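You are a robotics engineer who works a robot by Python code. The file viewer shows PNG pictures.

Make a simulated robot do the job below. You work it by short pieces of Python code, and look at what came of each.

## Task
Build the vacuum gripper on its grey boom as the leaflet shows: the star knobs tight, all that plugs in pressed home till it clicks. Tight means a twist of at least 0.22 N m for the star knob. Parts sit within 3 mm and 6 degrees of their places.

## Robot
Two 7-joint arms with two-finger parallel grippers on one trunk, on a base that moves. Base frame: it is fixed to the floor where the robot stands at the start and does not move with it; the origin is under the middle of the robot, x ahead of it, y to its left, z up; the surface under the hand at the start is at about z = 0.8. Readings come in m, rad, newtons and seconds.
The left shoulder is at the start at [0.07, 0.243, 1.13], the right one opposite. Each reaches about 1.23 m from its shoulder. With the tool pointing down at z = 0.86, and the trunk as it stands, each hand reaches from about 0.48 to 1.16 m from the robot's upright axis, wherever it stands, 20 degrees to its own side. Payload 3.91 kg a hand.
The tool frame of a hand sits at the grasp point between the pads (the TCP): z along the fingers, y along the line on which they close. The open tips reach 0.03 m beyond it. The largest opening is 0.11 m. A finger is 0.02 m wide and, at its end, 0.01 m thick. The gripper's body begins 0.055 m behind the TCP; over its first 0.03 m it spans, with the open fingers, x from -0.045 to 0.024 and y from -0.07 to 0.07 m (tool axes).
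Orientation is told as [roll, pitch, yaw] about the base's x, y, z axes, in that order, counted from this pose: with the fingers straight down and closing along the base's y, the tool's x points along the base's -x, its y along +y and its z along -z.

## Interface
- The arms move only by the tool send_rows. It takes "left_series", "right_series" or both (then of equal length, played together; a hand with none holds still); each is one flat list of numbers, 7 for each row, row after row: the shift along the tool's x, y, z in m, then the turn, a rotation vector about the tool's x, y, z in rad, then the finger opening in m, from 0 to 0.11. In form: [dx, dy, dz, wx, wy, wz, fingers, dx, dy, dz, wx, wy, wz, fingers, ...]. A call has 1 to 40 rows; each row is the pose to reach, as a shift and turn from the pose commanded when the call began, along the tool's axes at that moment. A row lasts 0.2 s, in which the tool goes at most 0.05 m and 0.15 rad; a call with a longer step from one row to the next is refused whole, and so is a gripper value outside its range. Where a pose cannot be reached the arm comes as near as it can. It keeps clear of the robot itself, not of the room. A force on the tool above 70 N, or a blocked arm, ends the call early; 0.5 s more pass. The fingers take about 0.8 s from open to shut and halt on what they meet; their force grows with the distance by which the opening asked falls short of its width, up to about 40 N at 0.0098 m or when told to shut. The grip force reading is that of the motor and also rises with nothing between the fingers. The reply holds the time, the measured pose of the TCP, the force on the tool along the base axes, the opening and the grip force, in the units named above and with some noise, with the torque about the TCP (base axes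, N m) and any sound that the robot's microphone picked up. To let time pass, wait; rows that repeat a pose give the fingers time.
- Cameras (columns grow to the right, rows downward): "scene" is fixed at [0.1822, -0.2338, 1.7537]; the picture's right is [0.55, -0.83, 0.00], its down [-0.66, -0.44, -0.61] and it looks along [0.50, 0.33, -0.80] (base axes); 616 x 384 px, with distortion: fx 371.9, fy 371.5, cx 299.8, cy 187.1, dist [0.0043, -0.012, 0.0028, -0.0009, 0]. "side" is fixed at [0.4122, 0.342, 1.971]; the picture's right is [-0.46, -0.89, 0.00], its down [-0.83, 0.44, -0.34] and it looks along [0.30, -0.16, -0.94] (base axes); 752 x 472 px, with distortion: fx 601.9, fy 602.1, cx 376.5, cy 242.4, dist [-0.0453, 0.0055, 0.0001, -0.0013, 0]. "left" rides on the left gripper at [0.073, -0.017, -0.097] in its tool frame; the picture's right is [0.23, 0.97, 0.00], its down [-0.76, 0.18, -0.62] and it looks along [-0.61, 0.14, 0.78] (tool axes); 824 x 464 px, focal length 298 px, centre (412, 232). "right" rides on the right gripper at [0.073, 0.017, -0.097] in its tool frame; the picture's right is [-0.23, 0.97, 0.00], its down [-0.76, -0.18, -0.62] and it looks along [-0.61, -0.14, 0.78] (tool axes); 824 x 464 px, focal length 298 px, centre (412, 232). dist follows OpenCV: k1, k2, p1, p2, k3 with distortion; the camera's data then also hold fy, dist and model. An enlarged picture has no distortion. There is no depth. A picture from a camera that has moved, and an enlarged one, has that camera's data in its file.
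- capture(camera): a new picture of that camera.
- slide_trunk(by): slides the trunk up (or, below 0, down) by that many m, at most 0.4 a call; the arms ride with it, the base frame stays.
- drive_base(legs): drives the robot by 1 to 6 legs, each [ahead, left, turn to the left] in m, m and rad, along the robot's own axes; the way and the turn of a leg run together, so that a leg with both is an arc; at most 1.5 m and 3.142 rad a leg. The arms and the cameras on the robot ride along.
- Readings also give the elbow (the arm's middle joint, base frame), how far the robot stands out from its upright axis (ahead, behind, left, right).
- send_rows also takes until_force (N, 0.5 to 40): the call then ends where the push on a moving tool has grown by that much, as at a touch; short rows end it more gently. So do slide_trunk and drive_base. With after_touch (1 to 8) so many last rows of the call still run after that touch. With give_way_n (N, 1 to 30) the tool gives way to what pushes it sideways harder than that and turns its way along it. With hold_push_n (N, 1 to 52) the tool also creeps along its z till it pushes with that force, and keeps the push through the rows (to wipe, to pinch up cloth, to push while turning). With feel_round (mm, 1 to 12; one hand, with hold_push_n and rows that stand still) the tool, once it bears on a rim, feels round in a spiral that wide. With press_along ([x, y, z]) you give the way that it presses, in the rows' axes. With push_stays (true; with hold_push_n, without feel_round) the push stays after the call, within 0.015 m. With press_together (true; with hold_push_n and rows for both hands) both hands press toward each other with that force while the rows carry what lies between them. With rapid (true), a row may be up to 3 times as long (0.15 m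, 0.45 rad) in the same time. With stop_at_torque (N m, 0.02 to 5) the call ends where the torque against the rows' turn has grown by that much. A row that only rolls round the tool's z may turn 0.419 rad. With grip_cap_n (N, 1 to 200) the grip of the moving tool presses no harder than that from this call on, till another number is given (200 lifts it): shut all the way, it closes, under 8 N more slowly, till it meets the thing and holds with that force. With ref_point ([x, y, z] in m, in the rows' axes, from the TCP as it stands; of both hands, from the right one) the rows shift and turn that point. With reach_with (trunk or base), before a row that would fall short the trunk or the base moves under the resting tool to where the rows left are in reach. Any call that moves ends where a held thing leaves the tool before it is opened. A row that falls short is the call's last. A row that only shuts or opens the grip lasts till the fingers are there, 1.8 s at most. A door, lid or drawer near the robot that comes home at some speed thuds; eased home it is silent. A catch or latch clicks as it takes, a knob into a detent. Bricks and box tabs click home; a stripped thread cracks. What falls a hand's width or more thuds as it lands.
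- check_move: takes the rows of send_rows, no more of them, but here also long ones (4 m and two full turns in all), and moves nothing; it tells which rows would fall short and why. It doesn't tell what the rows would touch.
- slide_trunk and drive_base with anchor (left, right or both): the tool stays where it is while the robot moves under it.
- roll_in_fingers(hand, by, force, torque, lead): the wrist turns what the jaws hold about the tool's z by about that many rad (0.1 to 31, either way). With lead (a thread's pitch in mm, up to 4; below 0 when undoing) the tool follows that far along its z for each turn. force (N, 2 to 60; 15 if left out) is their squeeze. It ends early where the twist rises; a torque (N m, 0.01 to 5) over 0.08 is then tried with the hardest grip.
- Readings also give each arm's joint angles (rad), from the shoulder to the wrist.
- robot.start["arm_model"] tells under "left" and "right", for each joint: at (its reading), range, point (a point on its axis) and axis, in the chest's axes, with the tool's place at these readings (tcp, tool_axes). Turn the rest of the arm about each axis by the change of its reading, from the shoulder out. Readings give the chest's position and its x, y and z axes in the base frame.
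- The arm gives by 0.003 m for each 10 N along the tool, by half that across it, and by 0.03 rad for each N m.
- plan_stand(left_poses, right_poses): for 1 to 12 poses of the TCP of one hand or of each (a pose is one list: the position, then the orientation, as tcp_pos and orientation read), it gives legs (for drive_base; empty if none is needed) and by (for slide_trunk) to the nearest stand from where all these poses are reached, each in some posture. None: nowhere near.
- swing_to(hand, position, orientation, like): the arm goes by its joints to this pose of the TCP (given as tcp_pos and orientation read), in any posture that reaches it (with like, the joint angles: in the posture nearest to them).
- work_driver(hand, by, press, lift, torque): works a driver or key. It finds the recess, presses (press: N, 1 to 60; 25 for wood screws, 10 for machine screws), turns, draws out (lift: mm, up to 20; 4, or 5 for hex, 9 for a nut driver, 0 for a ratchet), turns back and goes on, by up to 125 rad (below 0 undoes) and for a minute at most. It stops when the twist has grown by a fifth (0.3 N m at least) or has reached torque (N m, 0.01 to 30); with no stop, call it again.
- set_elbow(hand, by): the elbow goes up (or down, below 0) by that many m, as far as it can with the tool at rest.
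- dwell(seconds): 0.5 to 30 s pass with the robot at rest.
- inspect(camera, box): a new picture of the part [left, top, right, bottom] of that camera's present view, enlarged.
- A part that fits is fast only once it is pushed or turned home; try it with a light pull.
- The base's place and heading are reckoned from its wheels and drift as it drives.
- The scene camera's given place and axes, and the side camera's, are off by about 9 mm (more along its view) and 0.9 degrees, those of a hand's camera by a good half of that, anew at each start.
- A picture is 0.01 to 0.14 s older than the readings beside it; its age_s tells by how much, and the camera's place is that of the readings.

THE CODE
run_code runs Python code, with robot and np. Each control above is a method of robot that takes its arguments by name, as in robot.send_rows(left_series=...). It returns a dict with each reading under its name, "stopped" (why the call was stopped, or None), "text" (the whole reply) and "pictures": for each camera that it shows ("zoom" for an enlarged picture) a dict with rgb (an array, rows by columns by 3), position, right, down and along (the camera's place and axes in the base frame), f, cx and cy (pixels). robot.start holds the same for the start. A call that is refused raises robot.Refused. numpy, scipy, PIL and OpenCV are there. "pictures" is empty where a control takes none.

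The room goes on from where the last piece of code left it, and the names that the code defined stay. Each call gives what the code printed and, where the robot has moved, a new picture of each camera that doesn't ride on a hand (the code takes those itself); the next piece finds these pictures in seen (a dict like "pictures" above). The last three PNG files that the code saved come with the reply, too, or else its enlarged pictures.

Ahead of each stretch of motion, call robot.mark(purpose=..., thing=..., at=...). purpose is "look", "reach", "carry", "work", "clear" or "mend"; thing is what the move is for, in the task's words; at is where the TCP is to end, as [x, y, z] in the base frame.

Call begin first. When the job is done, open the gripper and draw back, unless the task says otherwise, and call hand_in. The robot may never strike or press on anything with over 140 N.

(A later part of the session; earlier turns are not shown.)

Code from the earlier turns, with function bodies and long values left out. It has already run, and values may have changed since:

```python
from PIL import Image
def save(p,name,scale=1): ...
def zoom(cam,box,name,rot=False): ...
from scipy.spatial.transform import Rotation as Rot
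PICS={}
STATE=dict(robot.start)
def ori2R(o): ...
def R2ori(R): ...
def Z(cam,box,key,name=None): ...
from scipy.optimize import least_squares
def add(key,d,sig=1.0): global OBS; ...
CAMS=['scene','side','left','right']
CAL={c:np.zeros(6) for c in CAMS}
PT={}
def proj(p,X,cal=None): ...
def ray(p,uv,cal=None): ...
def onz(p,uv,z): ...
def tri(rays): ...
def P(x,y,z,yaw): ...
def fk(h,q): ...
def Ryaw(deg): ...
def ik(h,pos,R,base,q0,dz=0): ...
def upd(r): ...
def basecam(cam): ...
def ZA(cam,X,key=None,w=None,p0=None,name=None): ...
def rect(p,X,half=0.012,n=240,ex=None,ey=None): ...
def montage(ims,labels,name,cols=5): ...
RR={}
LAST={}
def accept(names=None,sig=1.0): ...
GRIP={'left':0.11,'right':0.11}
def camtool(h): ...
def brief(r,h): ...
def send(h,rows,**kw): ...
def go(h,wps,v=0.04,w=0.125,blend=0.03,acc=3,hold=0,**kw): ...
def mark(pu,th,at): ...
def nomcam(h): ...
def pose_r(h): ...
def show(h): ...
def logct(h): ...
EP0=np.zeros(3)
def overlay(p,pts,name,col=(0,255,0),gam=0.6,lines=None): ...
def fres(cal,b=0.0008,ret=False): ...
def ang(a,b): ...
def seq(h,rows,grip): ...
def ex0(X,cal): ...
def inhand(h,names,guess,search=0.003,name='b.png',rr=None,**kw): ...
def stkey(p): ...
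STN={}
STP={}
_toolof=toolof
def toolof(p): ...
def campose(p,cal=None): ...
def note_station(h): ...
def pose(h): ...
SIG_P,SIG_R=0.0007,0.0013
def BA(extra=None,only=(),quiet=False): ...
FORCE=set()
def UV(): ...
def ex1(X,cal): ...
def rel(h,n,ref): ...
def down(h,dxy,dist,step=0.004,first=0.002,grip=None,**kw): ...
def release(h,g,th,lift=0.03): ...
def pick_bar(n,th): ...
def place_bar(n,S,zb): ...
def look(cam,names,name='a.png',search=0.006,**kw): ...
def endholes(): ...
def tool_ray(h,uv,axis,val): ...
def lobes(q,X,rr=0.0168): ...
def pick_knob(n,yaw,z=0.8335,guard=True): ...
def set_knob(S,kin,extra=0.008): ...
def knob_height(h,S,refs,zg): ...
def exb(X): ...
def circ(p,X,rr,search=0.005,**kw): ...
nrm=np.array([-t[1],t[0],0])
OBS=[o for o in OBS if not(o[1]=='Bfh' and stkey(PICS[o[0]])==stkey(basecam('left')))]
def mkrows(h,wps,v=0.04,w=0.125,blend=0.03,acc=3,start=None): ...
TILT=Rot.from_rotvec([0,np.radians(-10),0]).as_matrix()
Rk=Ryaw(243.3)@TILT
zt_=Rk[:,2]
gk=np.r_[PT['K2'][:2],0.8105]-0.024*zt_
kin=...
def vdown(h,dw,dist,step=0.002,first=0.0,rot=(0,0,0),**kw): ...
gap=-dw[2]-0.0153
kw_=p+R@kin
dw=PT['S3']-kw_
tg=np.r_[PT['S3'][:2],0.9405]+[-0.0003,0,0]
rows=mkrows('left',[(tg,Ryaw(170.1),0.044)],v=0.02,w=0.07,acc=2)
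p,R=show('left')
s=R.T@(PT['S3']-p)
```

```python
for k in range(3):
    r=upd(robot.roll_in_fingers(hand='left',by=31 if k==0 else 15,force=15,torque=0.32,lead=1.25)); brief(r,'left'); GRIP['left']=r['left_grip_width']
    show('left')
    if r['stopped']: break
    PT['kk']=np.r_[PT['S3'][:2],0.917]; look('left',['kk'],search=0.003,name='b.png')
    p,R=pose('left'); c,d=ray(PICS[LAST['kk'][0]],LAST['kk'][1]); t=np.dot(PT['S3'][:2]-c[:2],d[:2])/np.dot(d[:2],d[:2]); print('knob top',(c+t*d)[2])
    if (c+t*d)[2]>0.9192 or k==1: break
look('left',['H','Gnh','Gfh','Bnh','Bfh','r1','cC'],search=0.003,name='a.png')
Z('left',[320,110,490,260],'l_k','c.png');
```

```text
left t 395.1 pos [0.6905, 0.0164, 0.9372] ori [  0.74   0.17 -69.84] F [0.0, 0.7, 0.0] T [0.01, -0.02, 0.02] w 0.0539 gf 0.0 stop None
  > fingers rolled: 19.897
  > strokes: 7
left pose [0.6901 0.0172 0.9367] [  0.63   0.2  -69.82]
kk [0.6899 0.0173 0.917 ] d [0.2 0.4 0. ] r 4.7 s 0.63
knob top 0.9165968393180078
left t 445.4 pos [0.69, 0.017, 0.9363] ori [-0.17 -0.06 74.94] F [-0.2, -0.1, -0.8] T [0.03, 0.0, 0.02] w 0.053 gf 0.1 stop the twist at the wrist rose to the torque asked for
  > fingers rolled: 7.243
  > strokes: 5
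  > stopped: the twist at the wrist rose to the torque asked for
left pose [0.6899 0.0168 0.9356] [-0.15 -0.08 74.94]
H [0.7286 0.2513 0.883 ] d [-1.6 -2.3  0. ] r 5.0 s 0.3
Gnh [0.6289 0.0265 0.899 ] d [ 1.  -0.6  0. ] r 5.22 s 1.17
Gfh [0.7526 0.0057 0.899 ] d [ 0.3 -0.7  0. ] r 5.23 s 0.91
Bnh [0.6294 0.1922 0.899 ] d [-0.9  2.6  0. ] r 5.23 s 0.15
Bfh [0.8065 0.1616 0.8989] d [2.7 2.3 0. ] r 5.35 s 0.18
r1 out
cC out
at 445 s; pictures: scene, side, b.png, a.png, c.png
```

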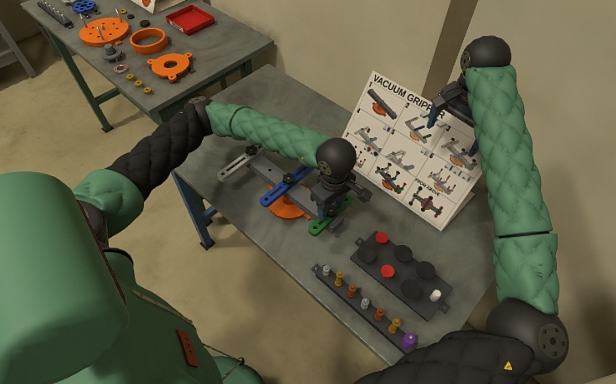

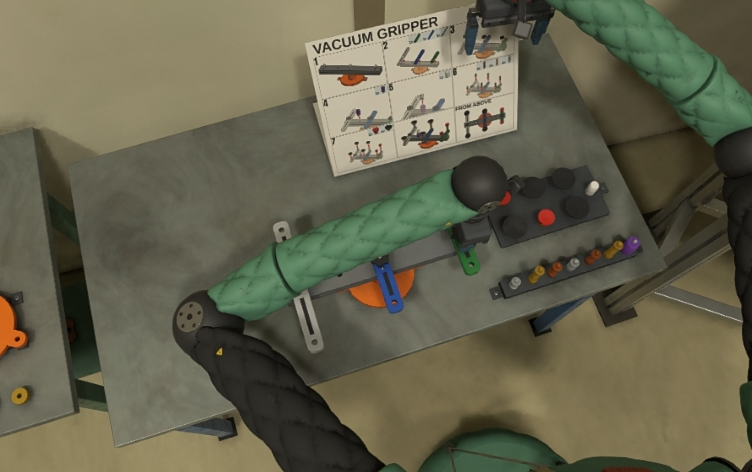

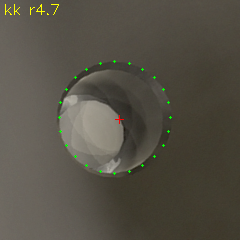

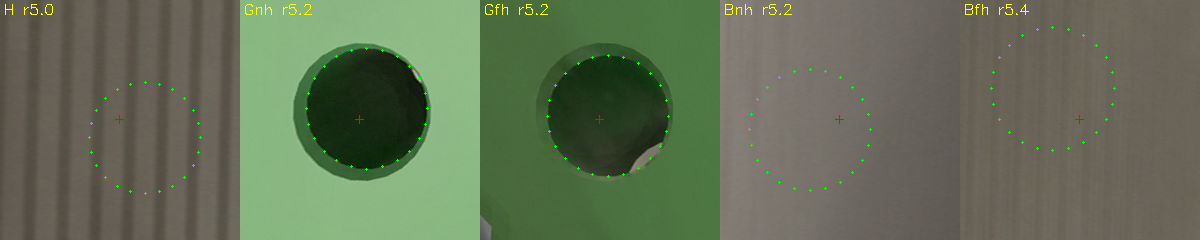

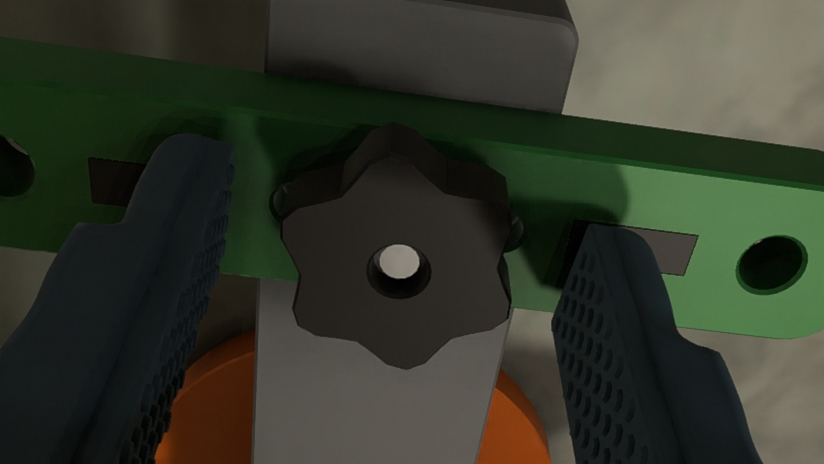

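```python
knob_height('left','S3',['Gnh','Gfh'],0.9155)
add('l_stemsA',dict(g1=(124,232),y1=(445,414),b1=(581,366),g2=(715,333)),2)
add('l_stemsB',dict(b1=(72,279),g2=(208,245),b2=(457,342),y2=(728,451),pu=(786,380)),2)
add('l_stemsD',dict(g2=(41,212),b2=(263,308),y2=(494,416),pu=(614,354)),2)
BA(ex1,only=['g1','y1','b1','g2','b2','y2','pu','wh','r1','r2','cA','cB','cC','cD'])
def ring(c,r,z,n=48):
    a=np.linspace(0,2*np.pi,n+1); return np.c_[c[0]+r*np.cos(a),c[1]+r*np.sin(a),np.full(n+1,z)]
def fitring(q,c,pts):
    def f(v):
        uv=proj(q,ring(c,v[0],v[1],720)); return [np.min(np.linalg.norm(uv-p_,axis=1)) for p_ in pts]
    best=min((least_squares(f,[0.01,z0],x_scale=0.001) for z0 in np.arange(0.805,0.89,0.01)),key=lambda s:s.cost); return np.round(best.x*1000,1),round(best.cost,1)
q=PICS['l_stemsD']
print('y2 collar top',fitring(q,PT['y2'],[(413,384),(525,361),(440,396),(480,351)]))
print('y2 collar bottom',fitring(q,PT['y2'],[(398,357),(508,333),(470,323)]))
print('y2 foot top',fitring(q,PT['y2'],[(286,166),(385,146),(340,134)]))
print('y2 foot bottom',fitring(q,PT['y2'],[(267,128),(364,102),(320,95)]))
print('pu top',fitring(q,PT['pu'],[(508,325),(664,295),(590,283),(545,346)]))
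print('pu bottom',fitring(q,PT['pu'],[(412,168),(545,123),(480,122)]))
print('b2 collar top',fitring(q,PT['b2'],[(189,277),(295,257),(250,243)]))
q=PICS['l_cups']
print('r2 lip top',fitring(q,PT['r2'],[(516,370),(795,245),(660,222),(600,391)]))
print('r2 lip bottom',fitring(q,PT['r2'],[(504,360),(660,213),(560,268)]))
print('r2 fold1',fitring(q,PT['r2'],[(478,325),(670,196),(560,232)]))
print('r2 fold2',fitring(q,PT['r2'],[(456,290),(610,184),(520,207)]))
```

```text
Gnh [0.6289 0.0265 0.899 ] d [ 1.  -0.6  0. ] r 5.22 s 1.15
Gfh [0.7526 0.0057 0.899 ] d [ 0.3 -0.7  0. ] r 5.23 s 0.92
kk [0.6898 0.017  0.9155] d [-0.   0.2  0. ] r 4.78 s 1.03
knob top z 0.9158 miss [-0.03  0.  ] above bar top mm 16.0
cost 134.4 dof 383 ep0 [ 0.6685 -0.7679 -0.05  ] stn rms [0.89 0.68 0.64 0.28 0.19 0.32]
left [ 3.6  0.6  1.6 -1.2  9.  -5.3] [0.1 0.2 0.3 0.8 0.5 0.5]
right [-2.4 -1.7 -0.4  4.1  4.3 -4.9] [0.4 0.5 0.5 2.6 2.1 1.8]
g1 [ 0.5668 -0.0476  0.8587] [0.6 0.7 0.7]
y1 [ 0.5602 -0.0885  0.8891] [0.6 0.7 0.6]
b1 [ 0.5527 -0.13    0.8727] [0.6 0.7 0.6]
g2 [ 0.5459 -0.1716  0.8589] [0.6 0.7 0.6]
b2 [ 0.5389 -0.2131  0.8729] [0.6 0.7 0.6]
y2 [ 0.5324 -0.2537  0.8892] [0.6 0.8 0.6]
pu [ 0.5244 -0.2964  0.8685] [0.6 0.8 0.6]
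wh [ 0.6702 -0.3102  0.8382] [1.4 1.5 3. ]
r1 [ 0.7368 -0.1235  0.8375] [0.2 0.3 0.5]
r2 [ 0.656  -0.1807  0.8376] [0.3 0.5 0.5]
cA [ 0.725  -0.1925  0.8376] [0.3 0.5 0.5]
cB [ 0.7134 -0.2621  0.8376] [1.  1.  0.7]
cC [ 0.6678 -0.1116  0.8375] [0.3 0.3 0.5]
cD [ 0.6443 -0.2496  0.8377] [0.5 0.7 0.6]
y2 collar top (array([ 12.3, 884.5]), np.float64(271.6))
y2 collar bottom (array([  8.9, 874.8]), np.float64(1.6))
y2 foot top (array([  8.9, 828.9]), np.float64(2.0))
y2 foot bottom (array([  9.3, 819.4]), np.float64(1.2))
pu top (array([ 12.9, 858.9]), np.float64(4.3))
pu bottom (array([ 13. , 818.9]), np.float64(7.7))
b2 collar top (array([  9., 864.]), np.float64(0.1))
r2 lip top (array([ 17.4, 836.7]), np.float64(33.2))
r2 lip bottom (array([ 16.4, 833.9]), np.float64(6.1))
r2 fold1 (array([ 15.4, 828.9]), np.float64(1.2))
r2 fold2 (array([ 11.8, 819.7]), np.float64(0.6))
at 445 s; pictures: a.png, b.png
```

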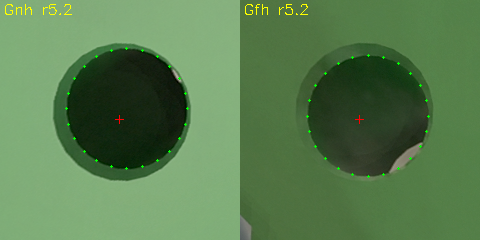

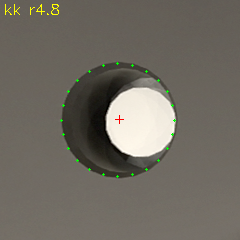

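```python
p,R=pose('left'); park=np.array([0.80,0.58,1.07])
rl=mkrows('left',[(p+[0,0,0.09],None,0.053),(park,None,0.053)],blend=0.06)
tg=np.r_[PT['pu'][:2],0.915]
rr_=mkrows('right',[(tg+[0,0,0.08],Ryaw(80.2),0.045),(tg,None,0.045)],blend=0.05)
n=max(len(rl),len(rr_))+1
pad=lambda r:np.r_[r,np.repeat(r[-1:],n-len(r),0)]
args=dict(left_series=[round(float(x),6) for x in pad(rl).ravel()],right_series=[round(float(x),6) for x in pad(rr_).ravel()])
c=robot.check_move(**args)['text']; print(len(rl),len(rr_),c)
if 'every row' in c:
    mark('clear','star knob',park); mark('reach','purple ejector',np.r_[PT['pu'][:2],0.857])
    r=upd(robot.send_rows(**args)); GRIP['left']=0.053; GRIP['right']=0.045; brief(r,'left'); brief(r,'right')
    show('right'); pose('left')
    for n_ in ['g1','g2','y1','y2','b1','b2','pu']: RR[n_]=(0.002,0.0034)
    look('right',['pu','y2','b2','g2','b1','y1','g1'],search=0.004,name='a.png')
    Z('right',[0,0,824,464],'r_all','b.png'); ZA('right',PT['pu'],name='c.png')
```

```text
19 18 every row is in reach
left t 447.2 pos [0.6889, 0.018, 0.9572] ori [-0.17 -0.06 74.94] F [-0.4, -0.1, 0.1] T [-0.02, -0.01, -0.02] w 0.053 gf 0.0 stop stopped in row 3 (right hand): the arm was blocked (upper arm on something outside); the commanded pose is now the measured one
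  > left joints allow a turn about the tool's z of: [2.793, -3.142]
  > right joints allow a turn about the tool's z of: [2.094, -3.84]
  > the right upper arm leant on something, up to 47 N
  > stops so far: 1
  > stopped in row 3 (right hand): the arm was blocked (upper arm on something outside); the commanded pose is now the measured one
right t 447.2 pos [0.9047, -0.1611, 1.1198] ori [ -0.52   0.06 -13.06] F [0.1, -0.6, -0.2] T [0.01, 0.05, -0.01] w 0.1006 gf 0.0 stop stopped in row 3 (right hand): the arm was blocked (upper arm on something outside); the commanded pose is now the measured one
  > left joints allow a turn about the tool's z of: [2.793, -3.142]
  > right joints allow a turn about the tool's z of: [2.094, -3.84]
  > the right upper arm leant on something, up to 47 N
  > stops so far: 1
  > stopped in row 3 (right hand): the arm was blocked (upper arm on something outside); the commanded pose is now the measured one
right pose [ 0.9033 -0.1617  1.1204] [ -0.48   0.03 -13.04]
pu out
y2 out
b2 out
g2 out
b1 out
y1 out
g1 out
at 447 s; pictures: scene, side, b.png, c.png
```

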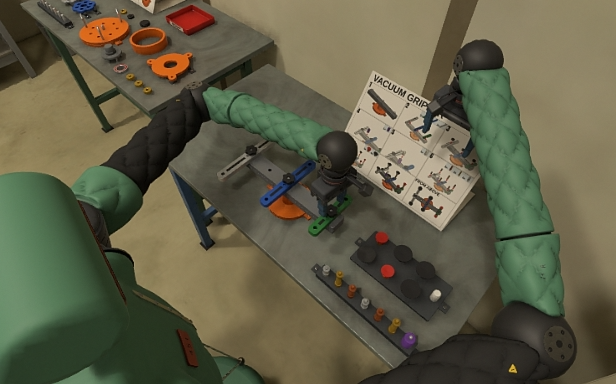

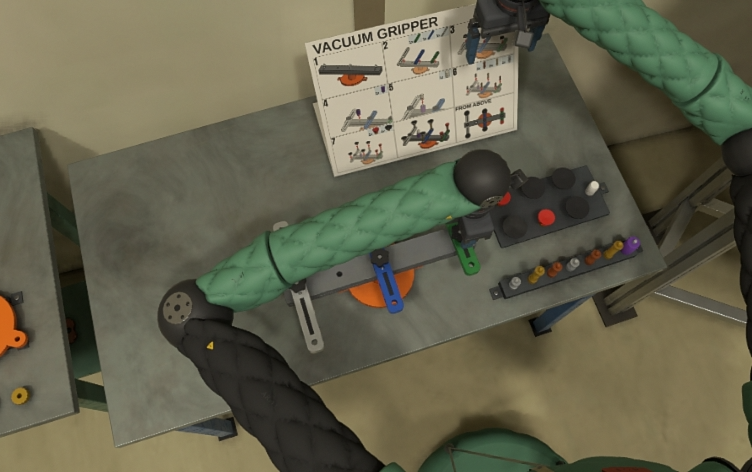

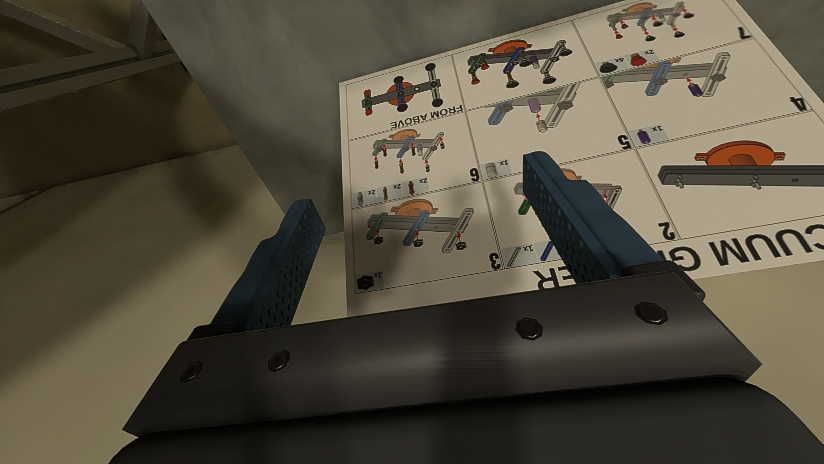

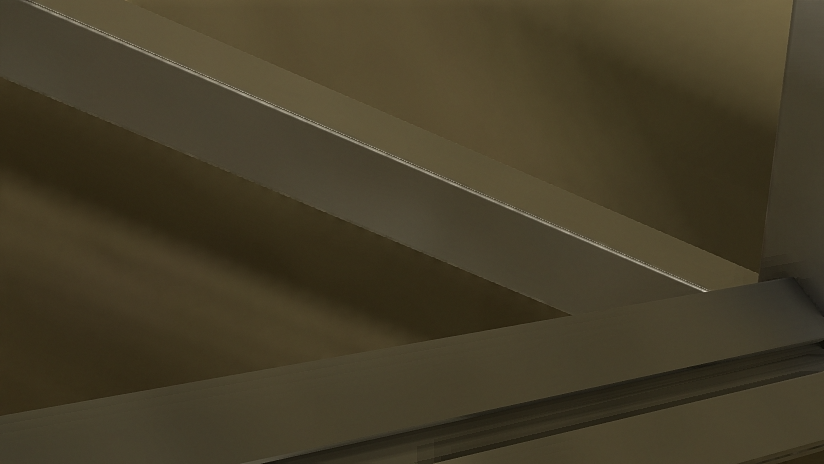

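```python
GRIP['right']=STATE['right_grip_width']
print(STATE['right_elbow'],STATE['right_joint angles'],STATE['chest position'],STATE['robot x, y, heading'])
def gam(p,name,g=0.55): Image.fromarray(np.clip((np.asarray(p['rgb'])/255.)**g*280,0,255).astype(np.uint8)).save(name)
gam(Z('side',[520,60,752,472],'side_fr'),'a.png'); gam(Z('scene',[380,200,616,384],'scene_fr'),'b.png'); gam(PICS['l_all'],'c.png')
```

```text
[0.5258, -0.4362, 1.1228] [1.539, 0.361, -1.134, 1.417, 1.456, -1.986, 0.953] [0.0909, 0.1182, 1.1239] [0.0794, 0.1226, -0.297]
at 447 s; pictures: a.png, b.png, c.png
```

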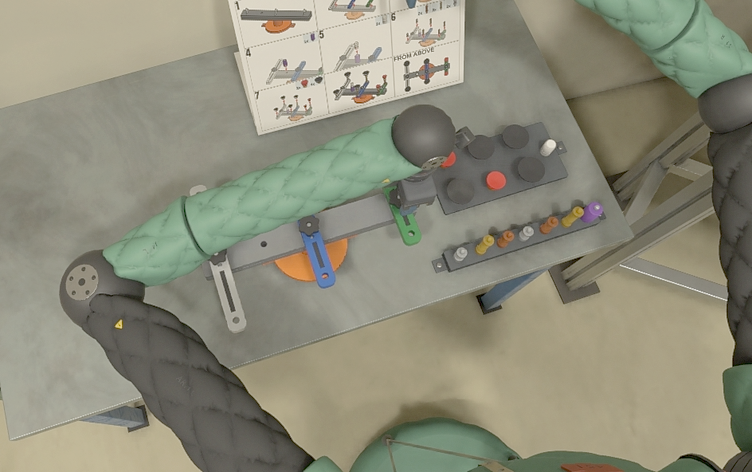

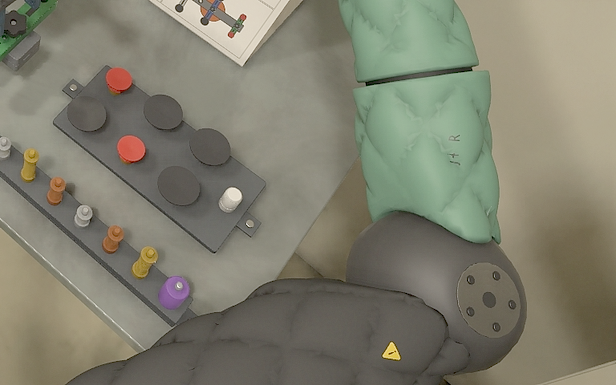

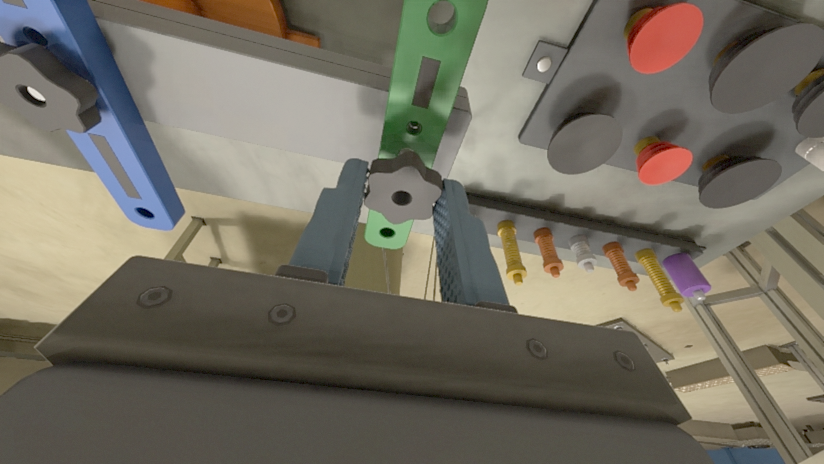

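```python
ps=PICS['side_fr']; pl=PICS['l_all']
print('foot plate',[onz(ps,uv,0.0).round(3) for uv in [(549,272),(565,303),(599,291),(575,280)]])
def az(p,uv):
    c,d=ray(p,uv); return c[:2],np.degrees(np.arctan2(d[1],d[0])).round(1),np.degrees(np.arcsin(d[2])).round(1)
for uv in [(600,250),(700,183),(720,205),(580,287),(625,180),(700,115),(640,205),(715,140),(625,265),(725,300),(650,165),(700,185)]: print('side',uv,az(ps,uv))
for uv in [(690,305),(775,460),(708,300),(805,455),(750,243),(824,350),(772,230),(824,295),(795,217),(824,250),(705,297),(762,287)]: print('left',uv,az(pl,uv))
gam(Z('side',[590,150,752,340],'side_fr2'),'a.png'); gam(Z('right',[0,0,260,230],'r_fr'),'b.png')
Image.fromarray(np.clip((np.asarray(robot.start['pictures']['side']['rgb'])/255.)**.55*280,0,255).astype(np.uint8)).crop((560,100,752,400)).resize((768,1200),Image.LANCZOS).save('c.png')
```

```text
foot plate [array([ 0.51 , -0.547,  0.   ]), array([ 0.409, -0.535,  0.   ]), array([ 0.392, -0.647,  0.   ]), array([ 0.453, -0.603,  0.   ])]
side (600, 250) (array([0.4117, 0.3471]), np.float64(-85.6), np.float64(-61.4))
side (700, 183) (array([0.4117, 0.3471]), np.float64(-85.5), np.float64(-53.0))
side (720, 205) (array([0.4117, 0.3471]), np.float64(-88.9), np.float64(-52.9))
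side (580, 287) (array([0.4117, 0.3471]), np.float64(-89.0), np.float64(-64.3))
side (625, 180) (array([0.4117, 0.3471]), np.float64(-79.6), np.float64(-56.6))
side (700, 115) (array([0.4117, 0.3471]), np.float64(-79.4), np.float64(-49.8))
side (640, 205) (array([0.4117, 0.3471]), np.float64(-83.5), np.float64(-57.1))
side (715, 140) (array([0.4117, 0.3471]), np.float64(-82.5), np.float64(-50.3))
side (625, 265) (array([0.4117, 0.3471]), np.float64(-89.5), np.float64(-60.6))
side (725, 300) (array([0.4117, 0.3471]), np.float64(-99.4), np.float64(-56.1))
side (650, 165) (array([0.4117, 0.3471]), np.float64(-80.2), np.float64(-54.6))
side (700, 185) (array([0.4117, 0.3471]), np.float64(-85.7), np.float64(-53.1))
left (690, 305) (array([0.7818, 0.0142]), np.float64(-131.3), np.float64(-22.0))
left (775, 460) (array([0.7818, 0.0142]), np.float64(-132.4), np.float64(-4.7))
left (708, 300) (array([0.7818, 0.0142]), np.float64(-129.1), np.float64(-22.0))
left (805, 455) (array([0.7818, 0.0142]), np.float64(-129.9), np.float64(-5.1))
left (750, 243) (array([0.7818, 0.0142]), np.float64(-121.2), np.float64(-26.8))
left (824, 350) (array([0.7818, 0.0142]), np.float64(-122.9), np.float64(-14.1))
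left (772, 230) (array([0.7818, 0.0142]), np.float64(-118.5), np.float64(-27.3))
left (824, 295) (array([0.7818, 0.0142]), np.float64(-119.5), np.float64(-19.1))
left (795, 217) (array([0.7818, 0.0142]), np.float64(-116.0), np.float64(-27.6))
left (824, 250) (array([0.7818, 0.0142]), np.float64(-116.5), np.float64(-23.3))
left (705, 297) (array([0.7818, 0.0142]), np.float64(-129.2), np.float64(-22.5))
left (762, 287) (array([0.7818, 0.0142]), np.float64(-123.4), np.float64(-21.7))
at 447 s; pictures: a.png, b.png, c.png
```

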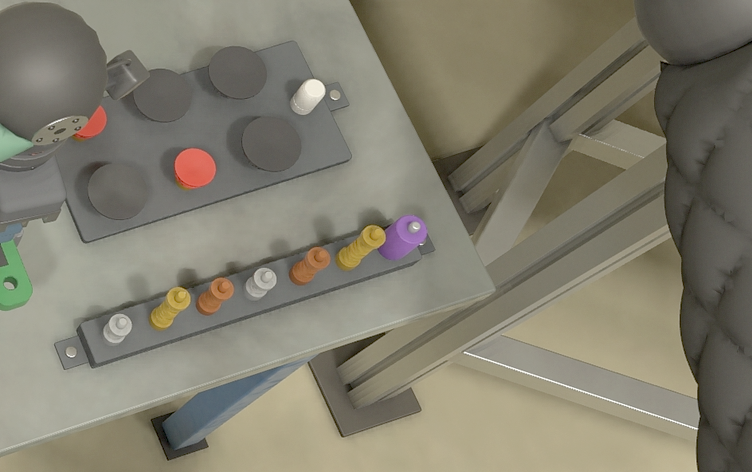

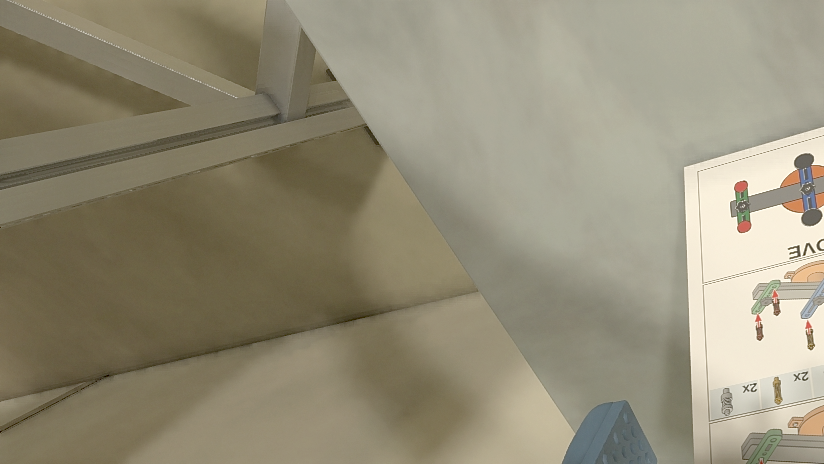

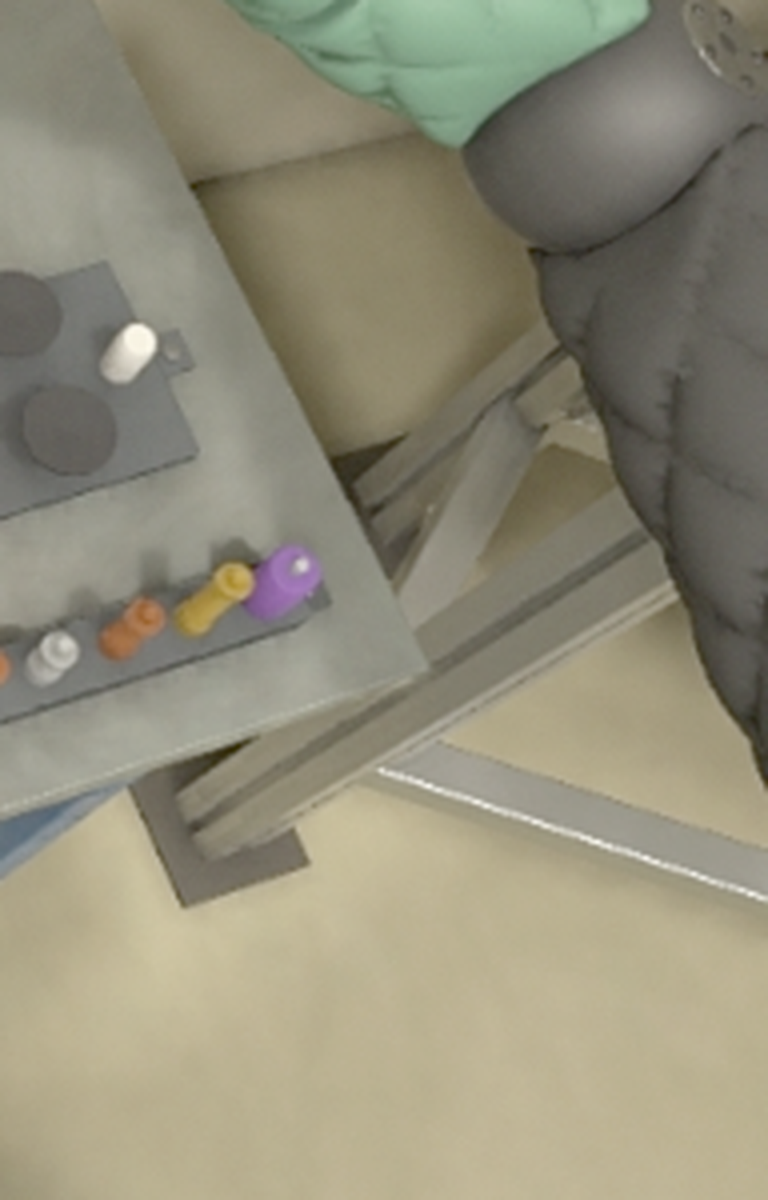

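```python
gam(PICS['l_stemsB'],'a.png',0.45); gam(PICS['l_stemsD'],'b.png',0.45)
Image.fromarray(np.clip((np.asarray(pl['rgb'])/255.)**.5*290,0,255).astype(np.uint8)).crop((584,190,824,464)).resize((960,1096),Image.LANCZOS).save('c.png')
q=PICS['side_fr2']
for uv in [(338,372),(356,407),(342,437),(421,411),(448,178),(465,212),(436,160)]: print(uv,onz(q,uv,0.008).round(3))
q=PICS['r_fr']
for uv in [(0,185),(350,105),(0,228),(365,125),(0,140),(250,97),(140,0),(268,0),(256,92)]: print('right',uv,az(q,uv))
```

```text
(338, 372) [ 0.486 -0.574  0.008]
(356, 407) [ 0.434 -0.568  0.008]
(342, 437) [ 0.409 -0.526  0.008]
(421, 411) [ 0.388 -0.643  0.008]
(448, 178) [ 0.651 -0.882  0.008]
(465, 212) [ 0.596 -0.872  0.008]
(436, 160) [ 0.682 -0.883  0.008]
right (0, 185) (array([ 0.8337, -0.1293]), np.float64(-105.5), np.float64(-37.0))
right (350, 105) (array([ 0.8337, -0.1293]), np.float64(-105.4), np.float64(-54.5))
right (0, 228) (array([ 0.8337, -0.1293]), np.float64(-103.3), np.float64(-35.6))
right (365, 125) (array([ 0.8337, -0.1293]), np.float64(-103.3), np.float64(-54.6))
right (0, 140) (array([ 0.8337, -0.1293]), np.float64(-107.8), np.float64(-38.3))
right (250, 97) (array([ 0.8337, -0.1293]), np.float64(-107.7), np.float64(-49.6))
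right (140, 0) (array([ 0.8337, -0.1293]), np.float64(-115.2), np.float64(-47.3))
right (268, 0) (array([ 0.8337, -0.1293]), np.float64(-115.1), np.float64(-53.1))
right (256, 92) (array([ 0.8337, -0.1293]), np.float64(-108.0), np.float64(-50.1))
at 447 s; pictures: a.png, b.png, c.png
```

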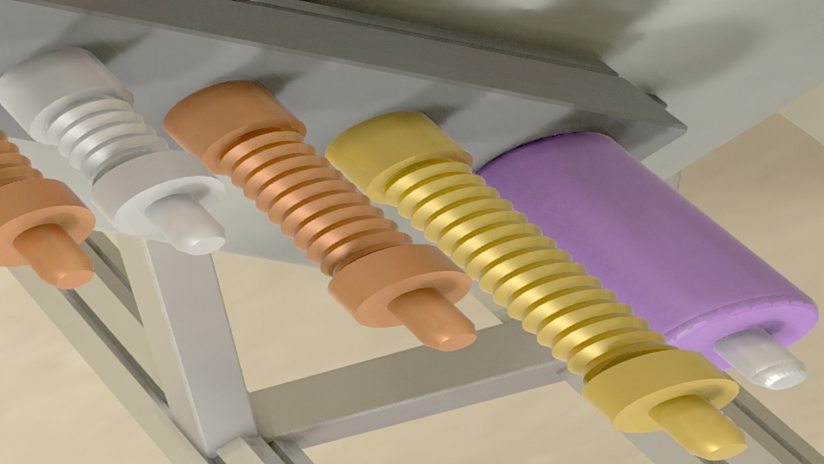

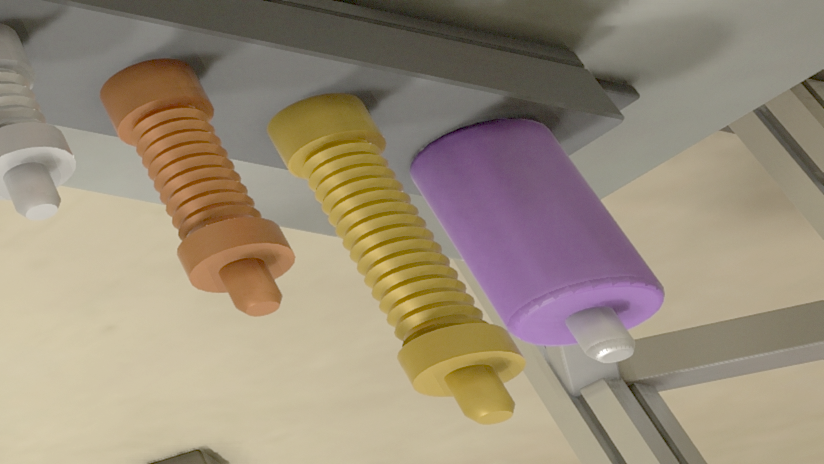

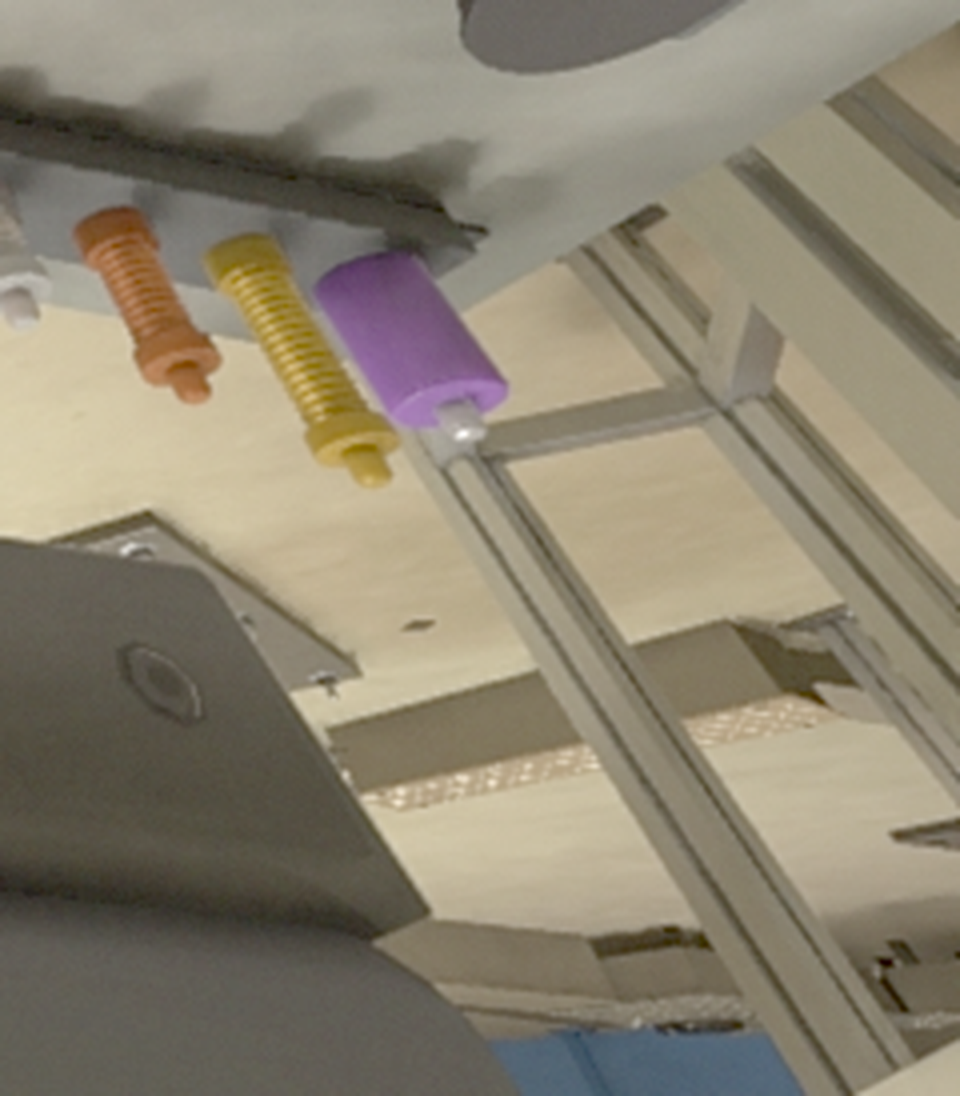

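```python
base2=(0.0794-0.04,0.1226+0.15,-0.297); post=np.array([0.455,-0.60]); q=np.array(STATE['right_joint angles'])
for x,y,z,yw in [(0.70,-0.17,1.05,30),(*PT['pu'][:2],.86,80),(*PT['pu'][:2],1.0,80),(*PT['wh'][:2],.85,80),(*PT['cB'][:2],.85,35),(*PT['g1'][:2],.86,80),(.855,.313,.94,80),(.632,.351,.94,80),(.632,.351,1.03,35)]:
    q,e,el=ik('right',[x,y,z],Ryaw(yw),base2,q); print(np.round([x,y,z,yw],2),np.round(q,2),round(e,3),np.round(el,2),'post',round(np.linalg.norm(el[:2]-post),3),'front',round((el[:2]-post)@[-.57,.82],3))
p,R=pose('left'); park=np.array([0.93,0.50,1.05]); mark('clear','star knob',park)
go('left',[(p+[0,0,0.075],None,0.053),(park,None,0.053)],blend=0.06)
print(STATE['left_elbow'])
c,s=np.cos(-0.297),np.sin(-0.297); leg=[float(-0.04*c+0.15*s),float(0.04*s+0.15*c),0.0]; print(leg)
mark('mend','purple ejector (room for the right elbow)',pose('right')[0]+[-0.04,0.15,0])
r=upd(robot.drive_base(legs=[leg])); print(r['text'])
```

```text
[ 0.7  -0.17  1.05 30.  ] [ 1.37  0.78 -1.11  1.81  1.52 -1.92  0.17] 0.0 [ 0.31 -0.44  1.07] post 0.213 front 0.211
[ 0.52 -0.3   0.86 80.  ] [ 1.13  1.24 -1.23  2.09  1.42 -1.58 -0.87] 0.0 [ 0.07 -0.51  1.05] post 0.391 front 0.287
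[ 0.52 -0.3   1.   80.  ] [ 1.29  1.23 -1.13  2.09  1.58 -1.78 -0.85] 0.0 [ 0.09 -0.52  1.09] post 0.377 front 0.277
[ 0.67 -0.31  0.85 80.  ] [ 1.19  0.99 -1.25  1.76  1.38 -1.62 -0.97] 0.0 [ 0.2  -0.48  1.02] post 0.279 front 0.24
[ 0.71 -0.26  0.85 35.  ] [ 1.18  0.88 -1.22  1.71  1.34 -1.66 -0.13] 0.0 [ 0.25 -0.46  1.  ] post 0.245 front 0.23
[ 0.57 -0.05  0.86 80.  ] [ 1.17  0.84 -1.29  2.19  1.35 -1.71 -0.39] 0.0 [ 0.27 -0.45  0.99] post 0.239 front 0.23
[ 0.86  0.31  0.94 80.  ] [ 1.39 -0.03 -1.34  1.31  1.34 -1.76 -0.39] 0.0 [ 0.56 -0.08  1.05] post 0.528 front 0.364
[ 0.63  0.35  0.94 80.  ] [ 1.31  0.05 -1.35  1.86  1.39 -1.84  0.06] 0.0 [ 0.54 -0.13  1.  ] post 0.483 front 0.34
[ 0.63  0.35  1.03 35.  ] [ 1.38  0.02 -1.23  1.84  1.48 -1.94  0.87] 0.0 [ 0.55 -0.11  1.04] post 0.499 front 0.345
left t 451.6 pos [0.9299, 0.4995, 1.054] ori [-0.17 -0.06 74.94] F [0.7, 0.0, -0.6] T [0.03, -0.01, 0.0] w 0.053 gf 0.0 stop None
  > left joints allow a turn about the tool's z of: [1.745, -4.014]
  > stops so far: 1
[0.5201, 0.7797, 1.133]
[-0.08214668072414728, 0.13172669754459423, 0.0]
time_s: 453.6
left_tcp_pos: [0.8903, 0.6507, 1.054]
left_orientation: [-0.005, -0.001, 1.31]
left_force: [0.4, 0.7, 0.2]
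left_wrist_torque: [-0.02, -0.01, 0.01]
left_grip_width: 0.053
left_finger_force: 0.0
left_joint angles: [1.555, 1.335, -1.314, 1.731, -1.545, 1.801, -1.14]
left_elbow: [0.4808, 0.9301, 1.1328]
right_tcp_pos: [0.8643, -0.0093, 1.1215]
right_orientation: [-0.008, 0.001, -0.223]
right_force: [-0.1, 0.3, 0.1]
right_wrist_torque: [-0.01, 0.0, -0.01]
right_grip_width: 0.1006
right_finger_force: 0.0
right_joint angles: [1.536, 0.367, -1.136, 1.419, 1.456, -1.981, 0.949]
right_elbow: [0.4837, -0.2898, 1.1227]
trunk travel left (down, up): [-0.571, 0.369]
robot x, y, heading: [0.0372, 0.2721, -0.296]
stands out: [0.934, 0.27, 0.846, 0.497]
chest position: [0.0498, 0.2723, 1.1255]
chest axes: [[0.9575, -0.2883, -0.0092], [0.2883, 0.9575, -0.0045], [0.0101, 0.0017, 0.9999]]
stops so far: 1
at 454 s; pictures: scene, side
```

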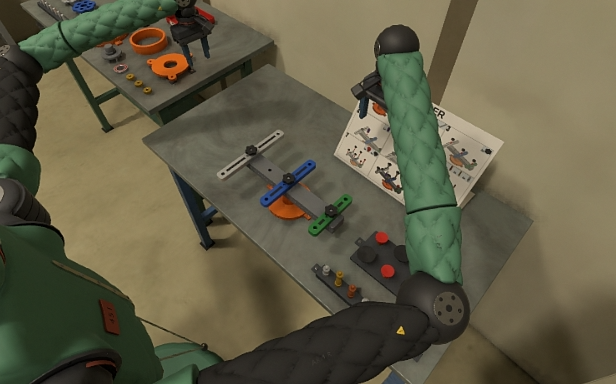

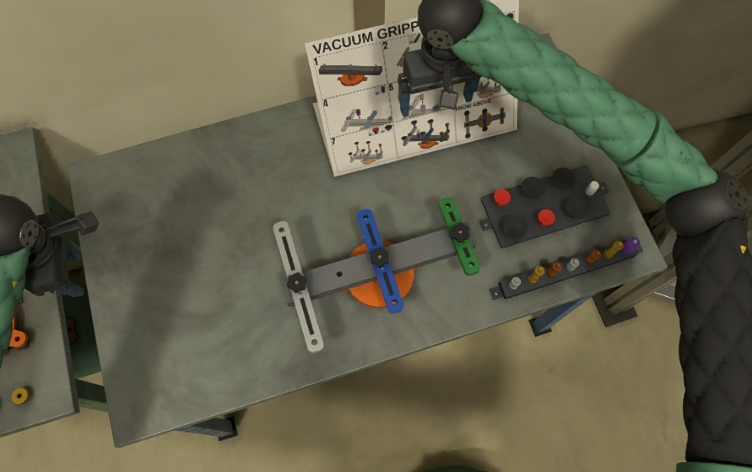

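```python
EP2=np.zeros(3); EPS={0:EP0,2:EP2}; EPOCH=2
def epof(p):
    if p['cam'] in('scene','side') or p.get('ep0'): return 0
    return p.get('epoch',1)
_Z=Z
def Z(cam,box,key,name=None):
    p=_Z(cam,box,key,name); p['epoch']=EPOCH; return p
def basecam(cam):
    p=dict(robot.capture(camera=cam)['pictures'][cam]); p['cam']=cam; p['epoch']=EPOCH; return p
def appl(p,c,Rc):
    e=epof(p)
    if e==1: return c,Rc
    E=EPS[e]; Rz=Rot.from_euler('z',E[2]).as_matrix(); return Rz@c+[E[0],E[1],0],Rz@Rc
def toolof(p):
    t,R=_toolof(p); s=STN.get(stkey(p))
    if s is not None: t,R=t+s[:3],Rot.from_rotvec(s[3:]).as_matrix()@R
    return appl(p,t,R)
def campose(p,cal=None):
    cal=CAL[p['cam']] if cal is None else cal
    if '_R' not in p:
        Rc=np.stack([p['right'],p['down'],p['along']],1).astype(float); u,_,vt=np.linalg.svd(Rc); p['_R']=u@vt
    Rc=p['_R']; c=np.array(p['position'])+Rc@cal[:3]; Rc=Rc@Rot.from_rotvec(cal[3:]).as_matrix()
    s=STN.get(stkey(p))
    if s is not None:
        t=_toolof(p)[0]; Q=Rot.from_rotvec(s[3:]).as_matrix(); c=t+s[:3]+Q@(c-t); Rc=Q@Rc
    return appl(p,c,Rc)
SIG_R=0.0008
def BA(extra=None,only=(),quiet=False):
    names=sorted({o[1] for o in OBS}); names=[n for n in names if len({(PICS[o[0]]['cam'],tuple(np.round(PICS[o[0]]['position'],2))) for o in OBS if o[1]==n})>=2 or n in FORCE]
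    obs=[o for o in OBS if o[1] in names]
    X0=np.array([PT[n] if n in PT else tri([ray(PICS[o[0]],o[2]) for o in obs if o[1]==n]) for n in names])
    idx={n:i for i,n in enumerate(names)}; P_=[PICS[o[0]] for o in obs]
    cams=np.array([CAMS.index(p['cam']) for p in P_]); ii=np.array([idx[o[1]] for o in obs])
    for p in P_: campose(p)
    sts=sorted({stkey(p) for p in P_ if p['cam'] in('left','right')}); ns=len(sts)
    si=np.array([sts.index(stkey(p)) if p['cam'] in('left','right') else ns for p in P_])
    tc=np.array([_toolof(p)[0] if p['cam'] in('left','right') else np.zeros(3) for p in P_])
    Rs=np.array([p['_R'] for p in P_]); cs=np.array([p['position'] for p in P_]); ei=np.array([epof(p) for p in P_])
    fs=np.array([[p[k] for k in('f','cx','cy')] for p in P_]); uv=np.array([o[2] for o in obs]); sg=np.array([o[3] for o in obs])
    sp=np.array([STP.get(k,np.zeros(6)) for k in sts]); ss=np.array([(0.71 if k in STP else 1)*np.r_[[SIG_P]*3,[SIG_R]*3] for k in sts]); o1=30+6*ns
    def rep(x):
        cal=x[:24].reshape(4,6); E=np.array([x[24:27],[0,0,0],x[27:30]])[ei]; S=np.r_[x[30:o1].reshape(-1,6),np.zeros((1,6))]; X=x[o1:].reshape(-1,3)[ii].copy()
        X[:,:2]-=E[:,:2]; c,s=np.cos(E[:,2]),np.sin(E[:,2]); X=np.c_[c*X[:,0]+s*X[:,1],-s*X[:,0]+c*X[:,1],X[:,2]]
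        X=np.einsum('ni,nij->nj',X-tc-S[si,:3],Rot.from_rotvec(S[:,3:]).as_matrix()[si])+tc
        q=np.einsum('ni,nij->nj',X-cs,Rs)-cal[cams,:3]; q=np.einsum('ni,nij->nj',q,Rot.from_rotvec(cal[:,3:]).as_matrix()[cams])
        return fs[:,:1]*q[:,:2]/q[:,2:]+fs[:,1:]-uv
    def f1(x): return (rep(x)/sg[:,None]).ravel()
    def f2(x):
        X=x[o1:].reshape(-1,3); return extra({n:X[i] for n,i in idx.items()},{c:x[6*i:6*i+6] for i,c in enumerate(CAMS)})
    pm=np.r_[np.zeros(30),sp.ravel()]; c6=np.array([.005,.005,.008,.009,.009,.009]); psd=np.r_[c6,c6,.55*c6,.55*c6,[.003,.003,.005]*2,ss.ravel()]
    x=np.concatenate([np.concatenate([CAL[c] for c in CAMS]),EP0,EP2,np.array([STN.get(k,np.zeros(6)) for k in sts]).ravel(),X0.ravel()])
    rowst=np.repeat(si,2); rowpt=np.repeat(ii,2); J2=None
    for it in range(6):
        r1=f1(x); J1=np.zeros((len(r1),len(x))); ar=np.arange(len(r1))
        for j in range(30):
            x2=x.copy(); x2[j]+=1e-6; J1[:,j]=(f1(x2)-r1)/1e-6
        for j in range(6):
            x2=x.copy(); x2[30+j:o1:6]+=1e-6; d=(f1(x2)-r1)/1e-6; m=rowst<ns; J1[ar[m],30+6*rowst[m]+j]=d[m]
        for j in range(3):
            x2=x.copy(); x2[o1+j::3]+=1e-6; J1[ar,o1+3*rowpt+j]=(f1(x2)-r1)/1e-6
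        r2=f2(x)
        if J2 is None or it==2:
            J2=np.zeros((len(r2),len(x)))
            for j in list(range(12,24))+list(range(o1,len(x))):
                x2=x.copy(); x2[j]+=1e-6; J2[:,j]=(f2(x2)-r2)/1e-6
        J3=np.zeros((o1,len(x))); J3[np.arange(o1),np.arange(o1)]=1/psd
        r=np.r_[r1,r2,(x[:o1]-pm)/psd]; J=np.r_[J1,J2,J3]; dx=np.zeros(len(x))
        for k in range(3):
            w=1/np.sqrt(1+((r+J@dx)/2.5)**2); Hh=(J*w[:,None]).T@J; dx=-np.linalg.solve(Hh,(J*w[:,None]).T@r)
        x=x+dx
        if np.abs(dx).max()<3e-5: break
    for i,c in enumerate(CAMS): CAL[c]=x[6*i:6*i+6]
    EP0[:]=x[24:27]; EP2[:]=x[27:30]
    for i,k in enumerate(sts): STN[k]=x[30+6*i:36+6*i]
    sd=np.sqrt(np.diag(np.linalg.inv(Hh)))
    for n,i in idx.items(): PT[n]=x[o1+3*i:o1+3+3*i]
    if not quiet:
        print('cost',round(((r+J@dx)**2).sum(),1),'dof',len(r)-len(x),'ep2',EP2*1000,sd[27:30]*1000,'stn rms',np.sqrt((((x[30:o1].reshape(-1,6)-sp)/ss)**2).mean(0)).round(2))
        print('right',np.round(CAL['right']*1000,1),np.round(sd[18:24]*1000,1))
    for n in only:
        if n in idx: print(n,np.round(PT[n],4),np.round(sd[o1+3*idx[n]:o1+3+3*idx[n]]*1000,1))
    for o,e in zip(obs,rep(x)):
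        if np.linalg.norm(e)>3*o[3]: print('big',o[0],o[1],np.round(e,1))
show('right')
look('right',['Wfh','Bfh','Gfh','H','Wnh','Bnh'],search=0.008,name='a.png')
Z('right',[0,0,824,464],'r_all','b.png');
```

```text
right pose [ 0.8635 -0.0091  1.122 ] [ -0.5    0.03 -12.77]
Wfh out
Bfh out
Gfh out
H out
Wnh out
Bnh out
at 454 s; pictures: b.png
```

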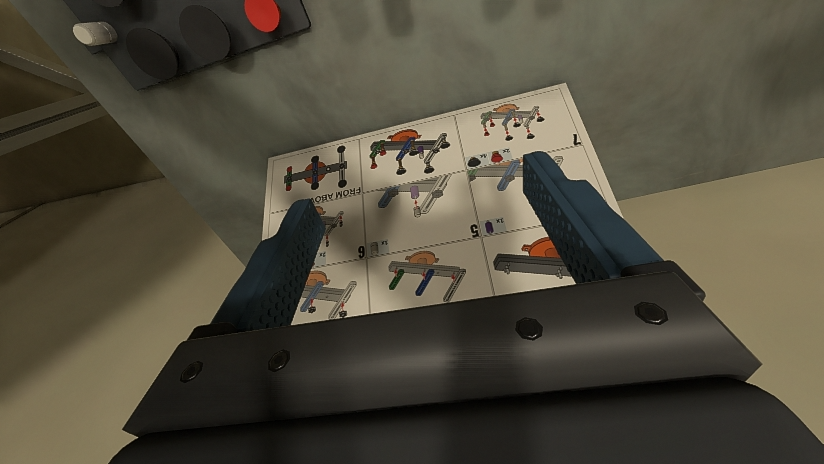

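```python
RR['r1']=RR['r2']=(0.0165,0.0175)
for n in ['cA','cB','cC','cD']: RR[n]=(0.0244,0.0256)
RR['wh']=(0.006,0.011)
look('right',['r1','cA','cB','wh'],search=0.007,name='a.png'); accept(['r1','cA','cB'],sig=1.5); ZA('right',PT['wh'],key='r_wh0',name='d.png')
BA(ex1,only=['cB','pu'])
tg=np.r_[PT['pu'][:2],0.915]
wps=[(tg+[0,0,0.08],Ryaw(80.2),0.045),(tg,None,0.045)]
rows=mkrows('right',wps,blend=0.05); c=robot.check_move(right_series=[float(x) for x in rows.ravel()])['text']; print(len(rows),c)
if 'every row' in c:
    mark('reach','purple ejector',np.r_[PT['pu'][:2],0.857])
    r=go('right',wps,blend=0.05,hold=1); print(STATE['right_elbow'])
    if not r['stopped']:
        show('right')
        look('right',['pu','y2','b2','g2','b1','y1','g1'],search=0.004,name='a.png')
        Z('right',[0,0,824,464],'r_all','b.png'); ZA('right',PT['pu'],name='c.png')
```

```text
r1 [ 0.7377 -0.1252  0.8375] d [ 0.8 -1.8  0. ] r 17.03 s 0.88
cA [ 0.7261 -0.1945  0.8376] d [ 1.1 -2.   0. ] r 25.02 s 0.69
cB [ 0.7144 -0.2639  0.8376] d [ 1.  -1.8  0. ] r 25.08 s 0.64
wh [ 0.6697 -0.3144  0.8382] d [-0.5 -4.2  0. ] r 8.4 s 0.98
cost 142.6 dof 389 ep2 [-0.6941  1.6961 -0.2529] [0.9797 2.0218 2.6718] stn rms [0.89 0.68 0.66 0.22 0.14 0.34]
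right [-2.4 -1.7 -0.4  4.6  4.5 -4.7] [0.4 0.4 0.5 2.5 1.7 1.5]
cB [ 0.7134 -0.2622  0.8374] [0.5 0.7 0.7]
pu [ 0.5243 -0.2966  0.8684] [0.6 0.8 0.6]
17 every row is in reach
right t 458.1 pos [0.5233, -0.2992, 0.9148] ori [ 0.   -0.06 80.16] F [-0.6, 1.1, 0.2] T [-0.02, 0.0, 0.01] w 0.0449 gf 0.1 stop None
  > right joints allow a turn about the tool's z of: [3.84, -2.094]
  > stops so far: 1
[0.0684, -0.5235, 1.0996]
right pose [ 0.5227 -0.2976  0.9151] [-0.01 -0.04 80.13]
pu [ 0.5247 -0.2945  0.8684] d [0.4 2.1 0. ] r 2.29 s 0.82
y2 [ 0.5318 -0.253   0.8892] d [-0.5  0.9  0. ] r 2.82 s 1.2
b2 [ 0.539  -0.2111  0.8729] d [0.2 2.2 0. ] r 2.83 s 0.95
g2 [ 0.5415 -0.1769  0.8589] d [-4.4 -5.2  0. ] r 2.89 s 0.34
b1 [ 0.5552 -0.1264  0.8726] d [2.6 3.7 0. ] r 2.07 s 0.21
y1 [ 0.563  -0.0893  0.889 ] d [ 2.8 -0.7  0. ] r 2.07 s 0.29
g1 [ 0.5639 -0.0491  0.8586] d [-2.9 -1.5  0. ] r 2.22 s 0.25
at 458 s; pictures: scene, side, a.png, b.png, c.png
```

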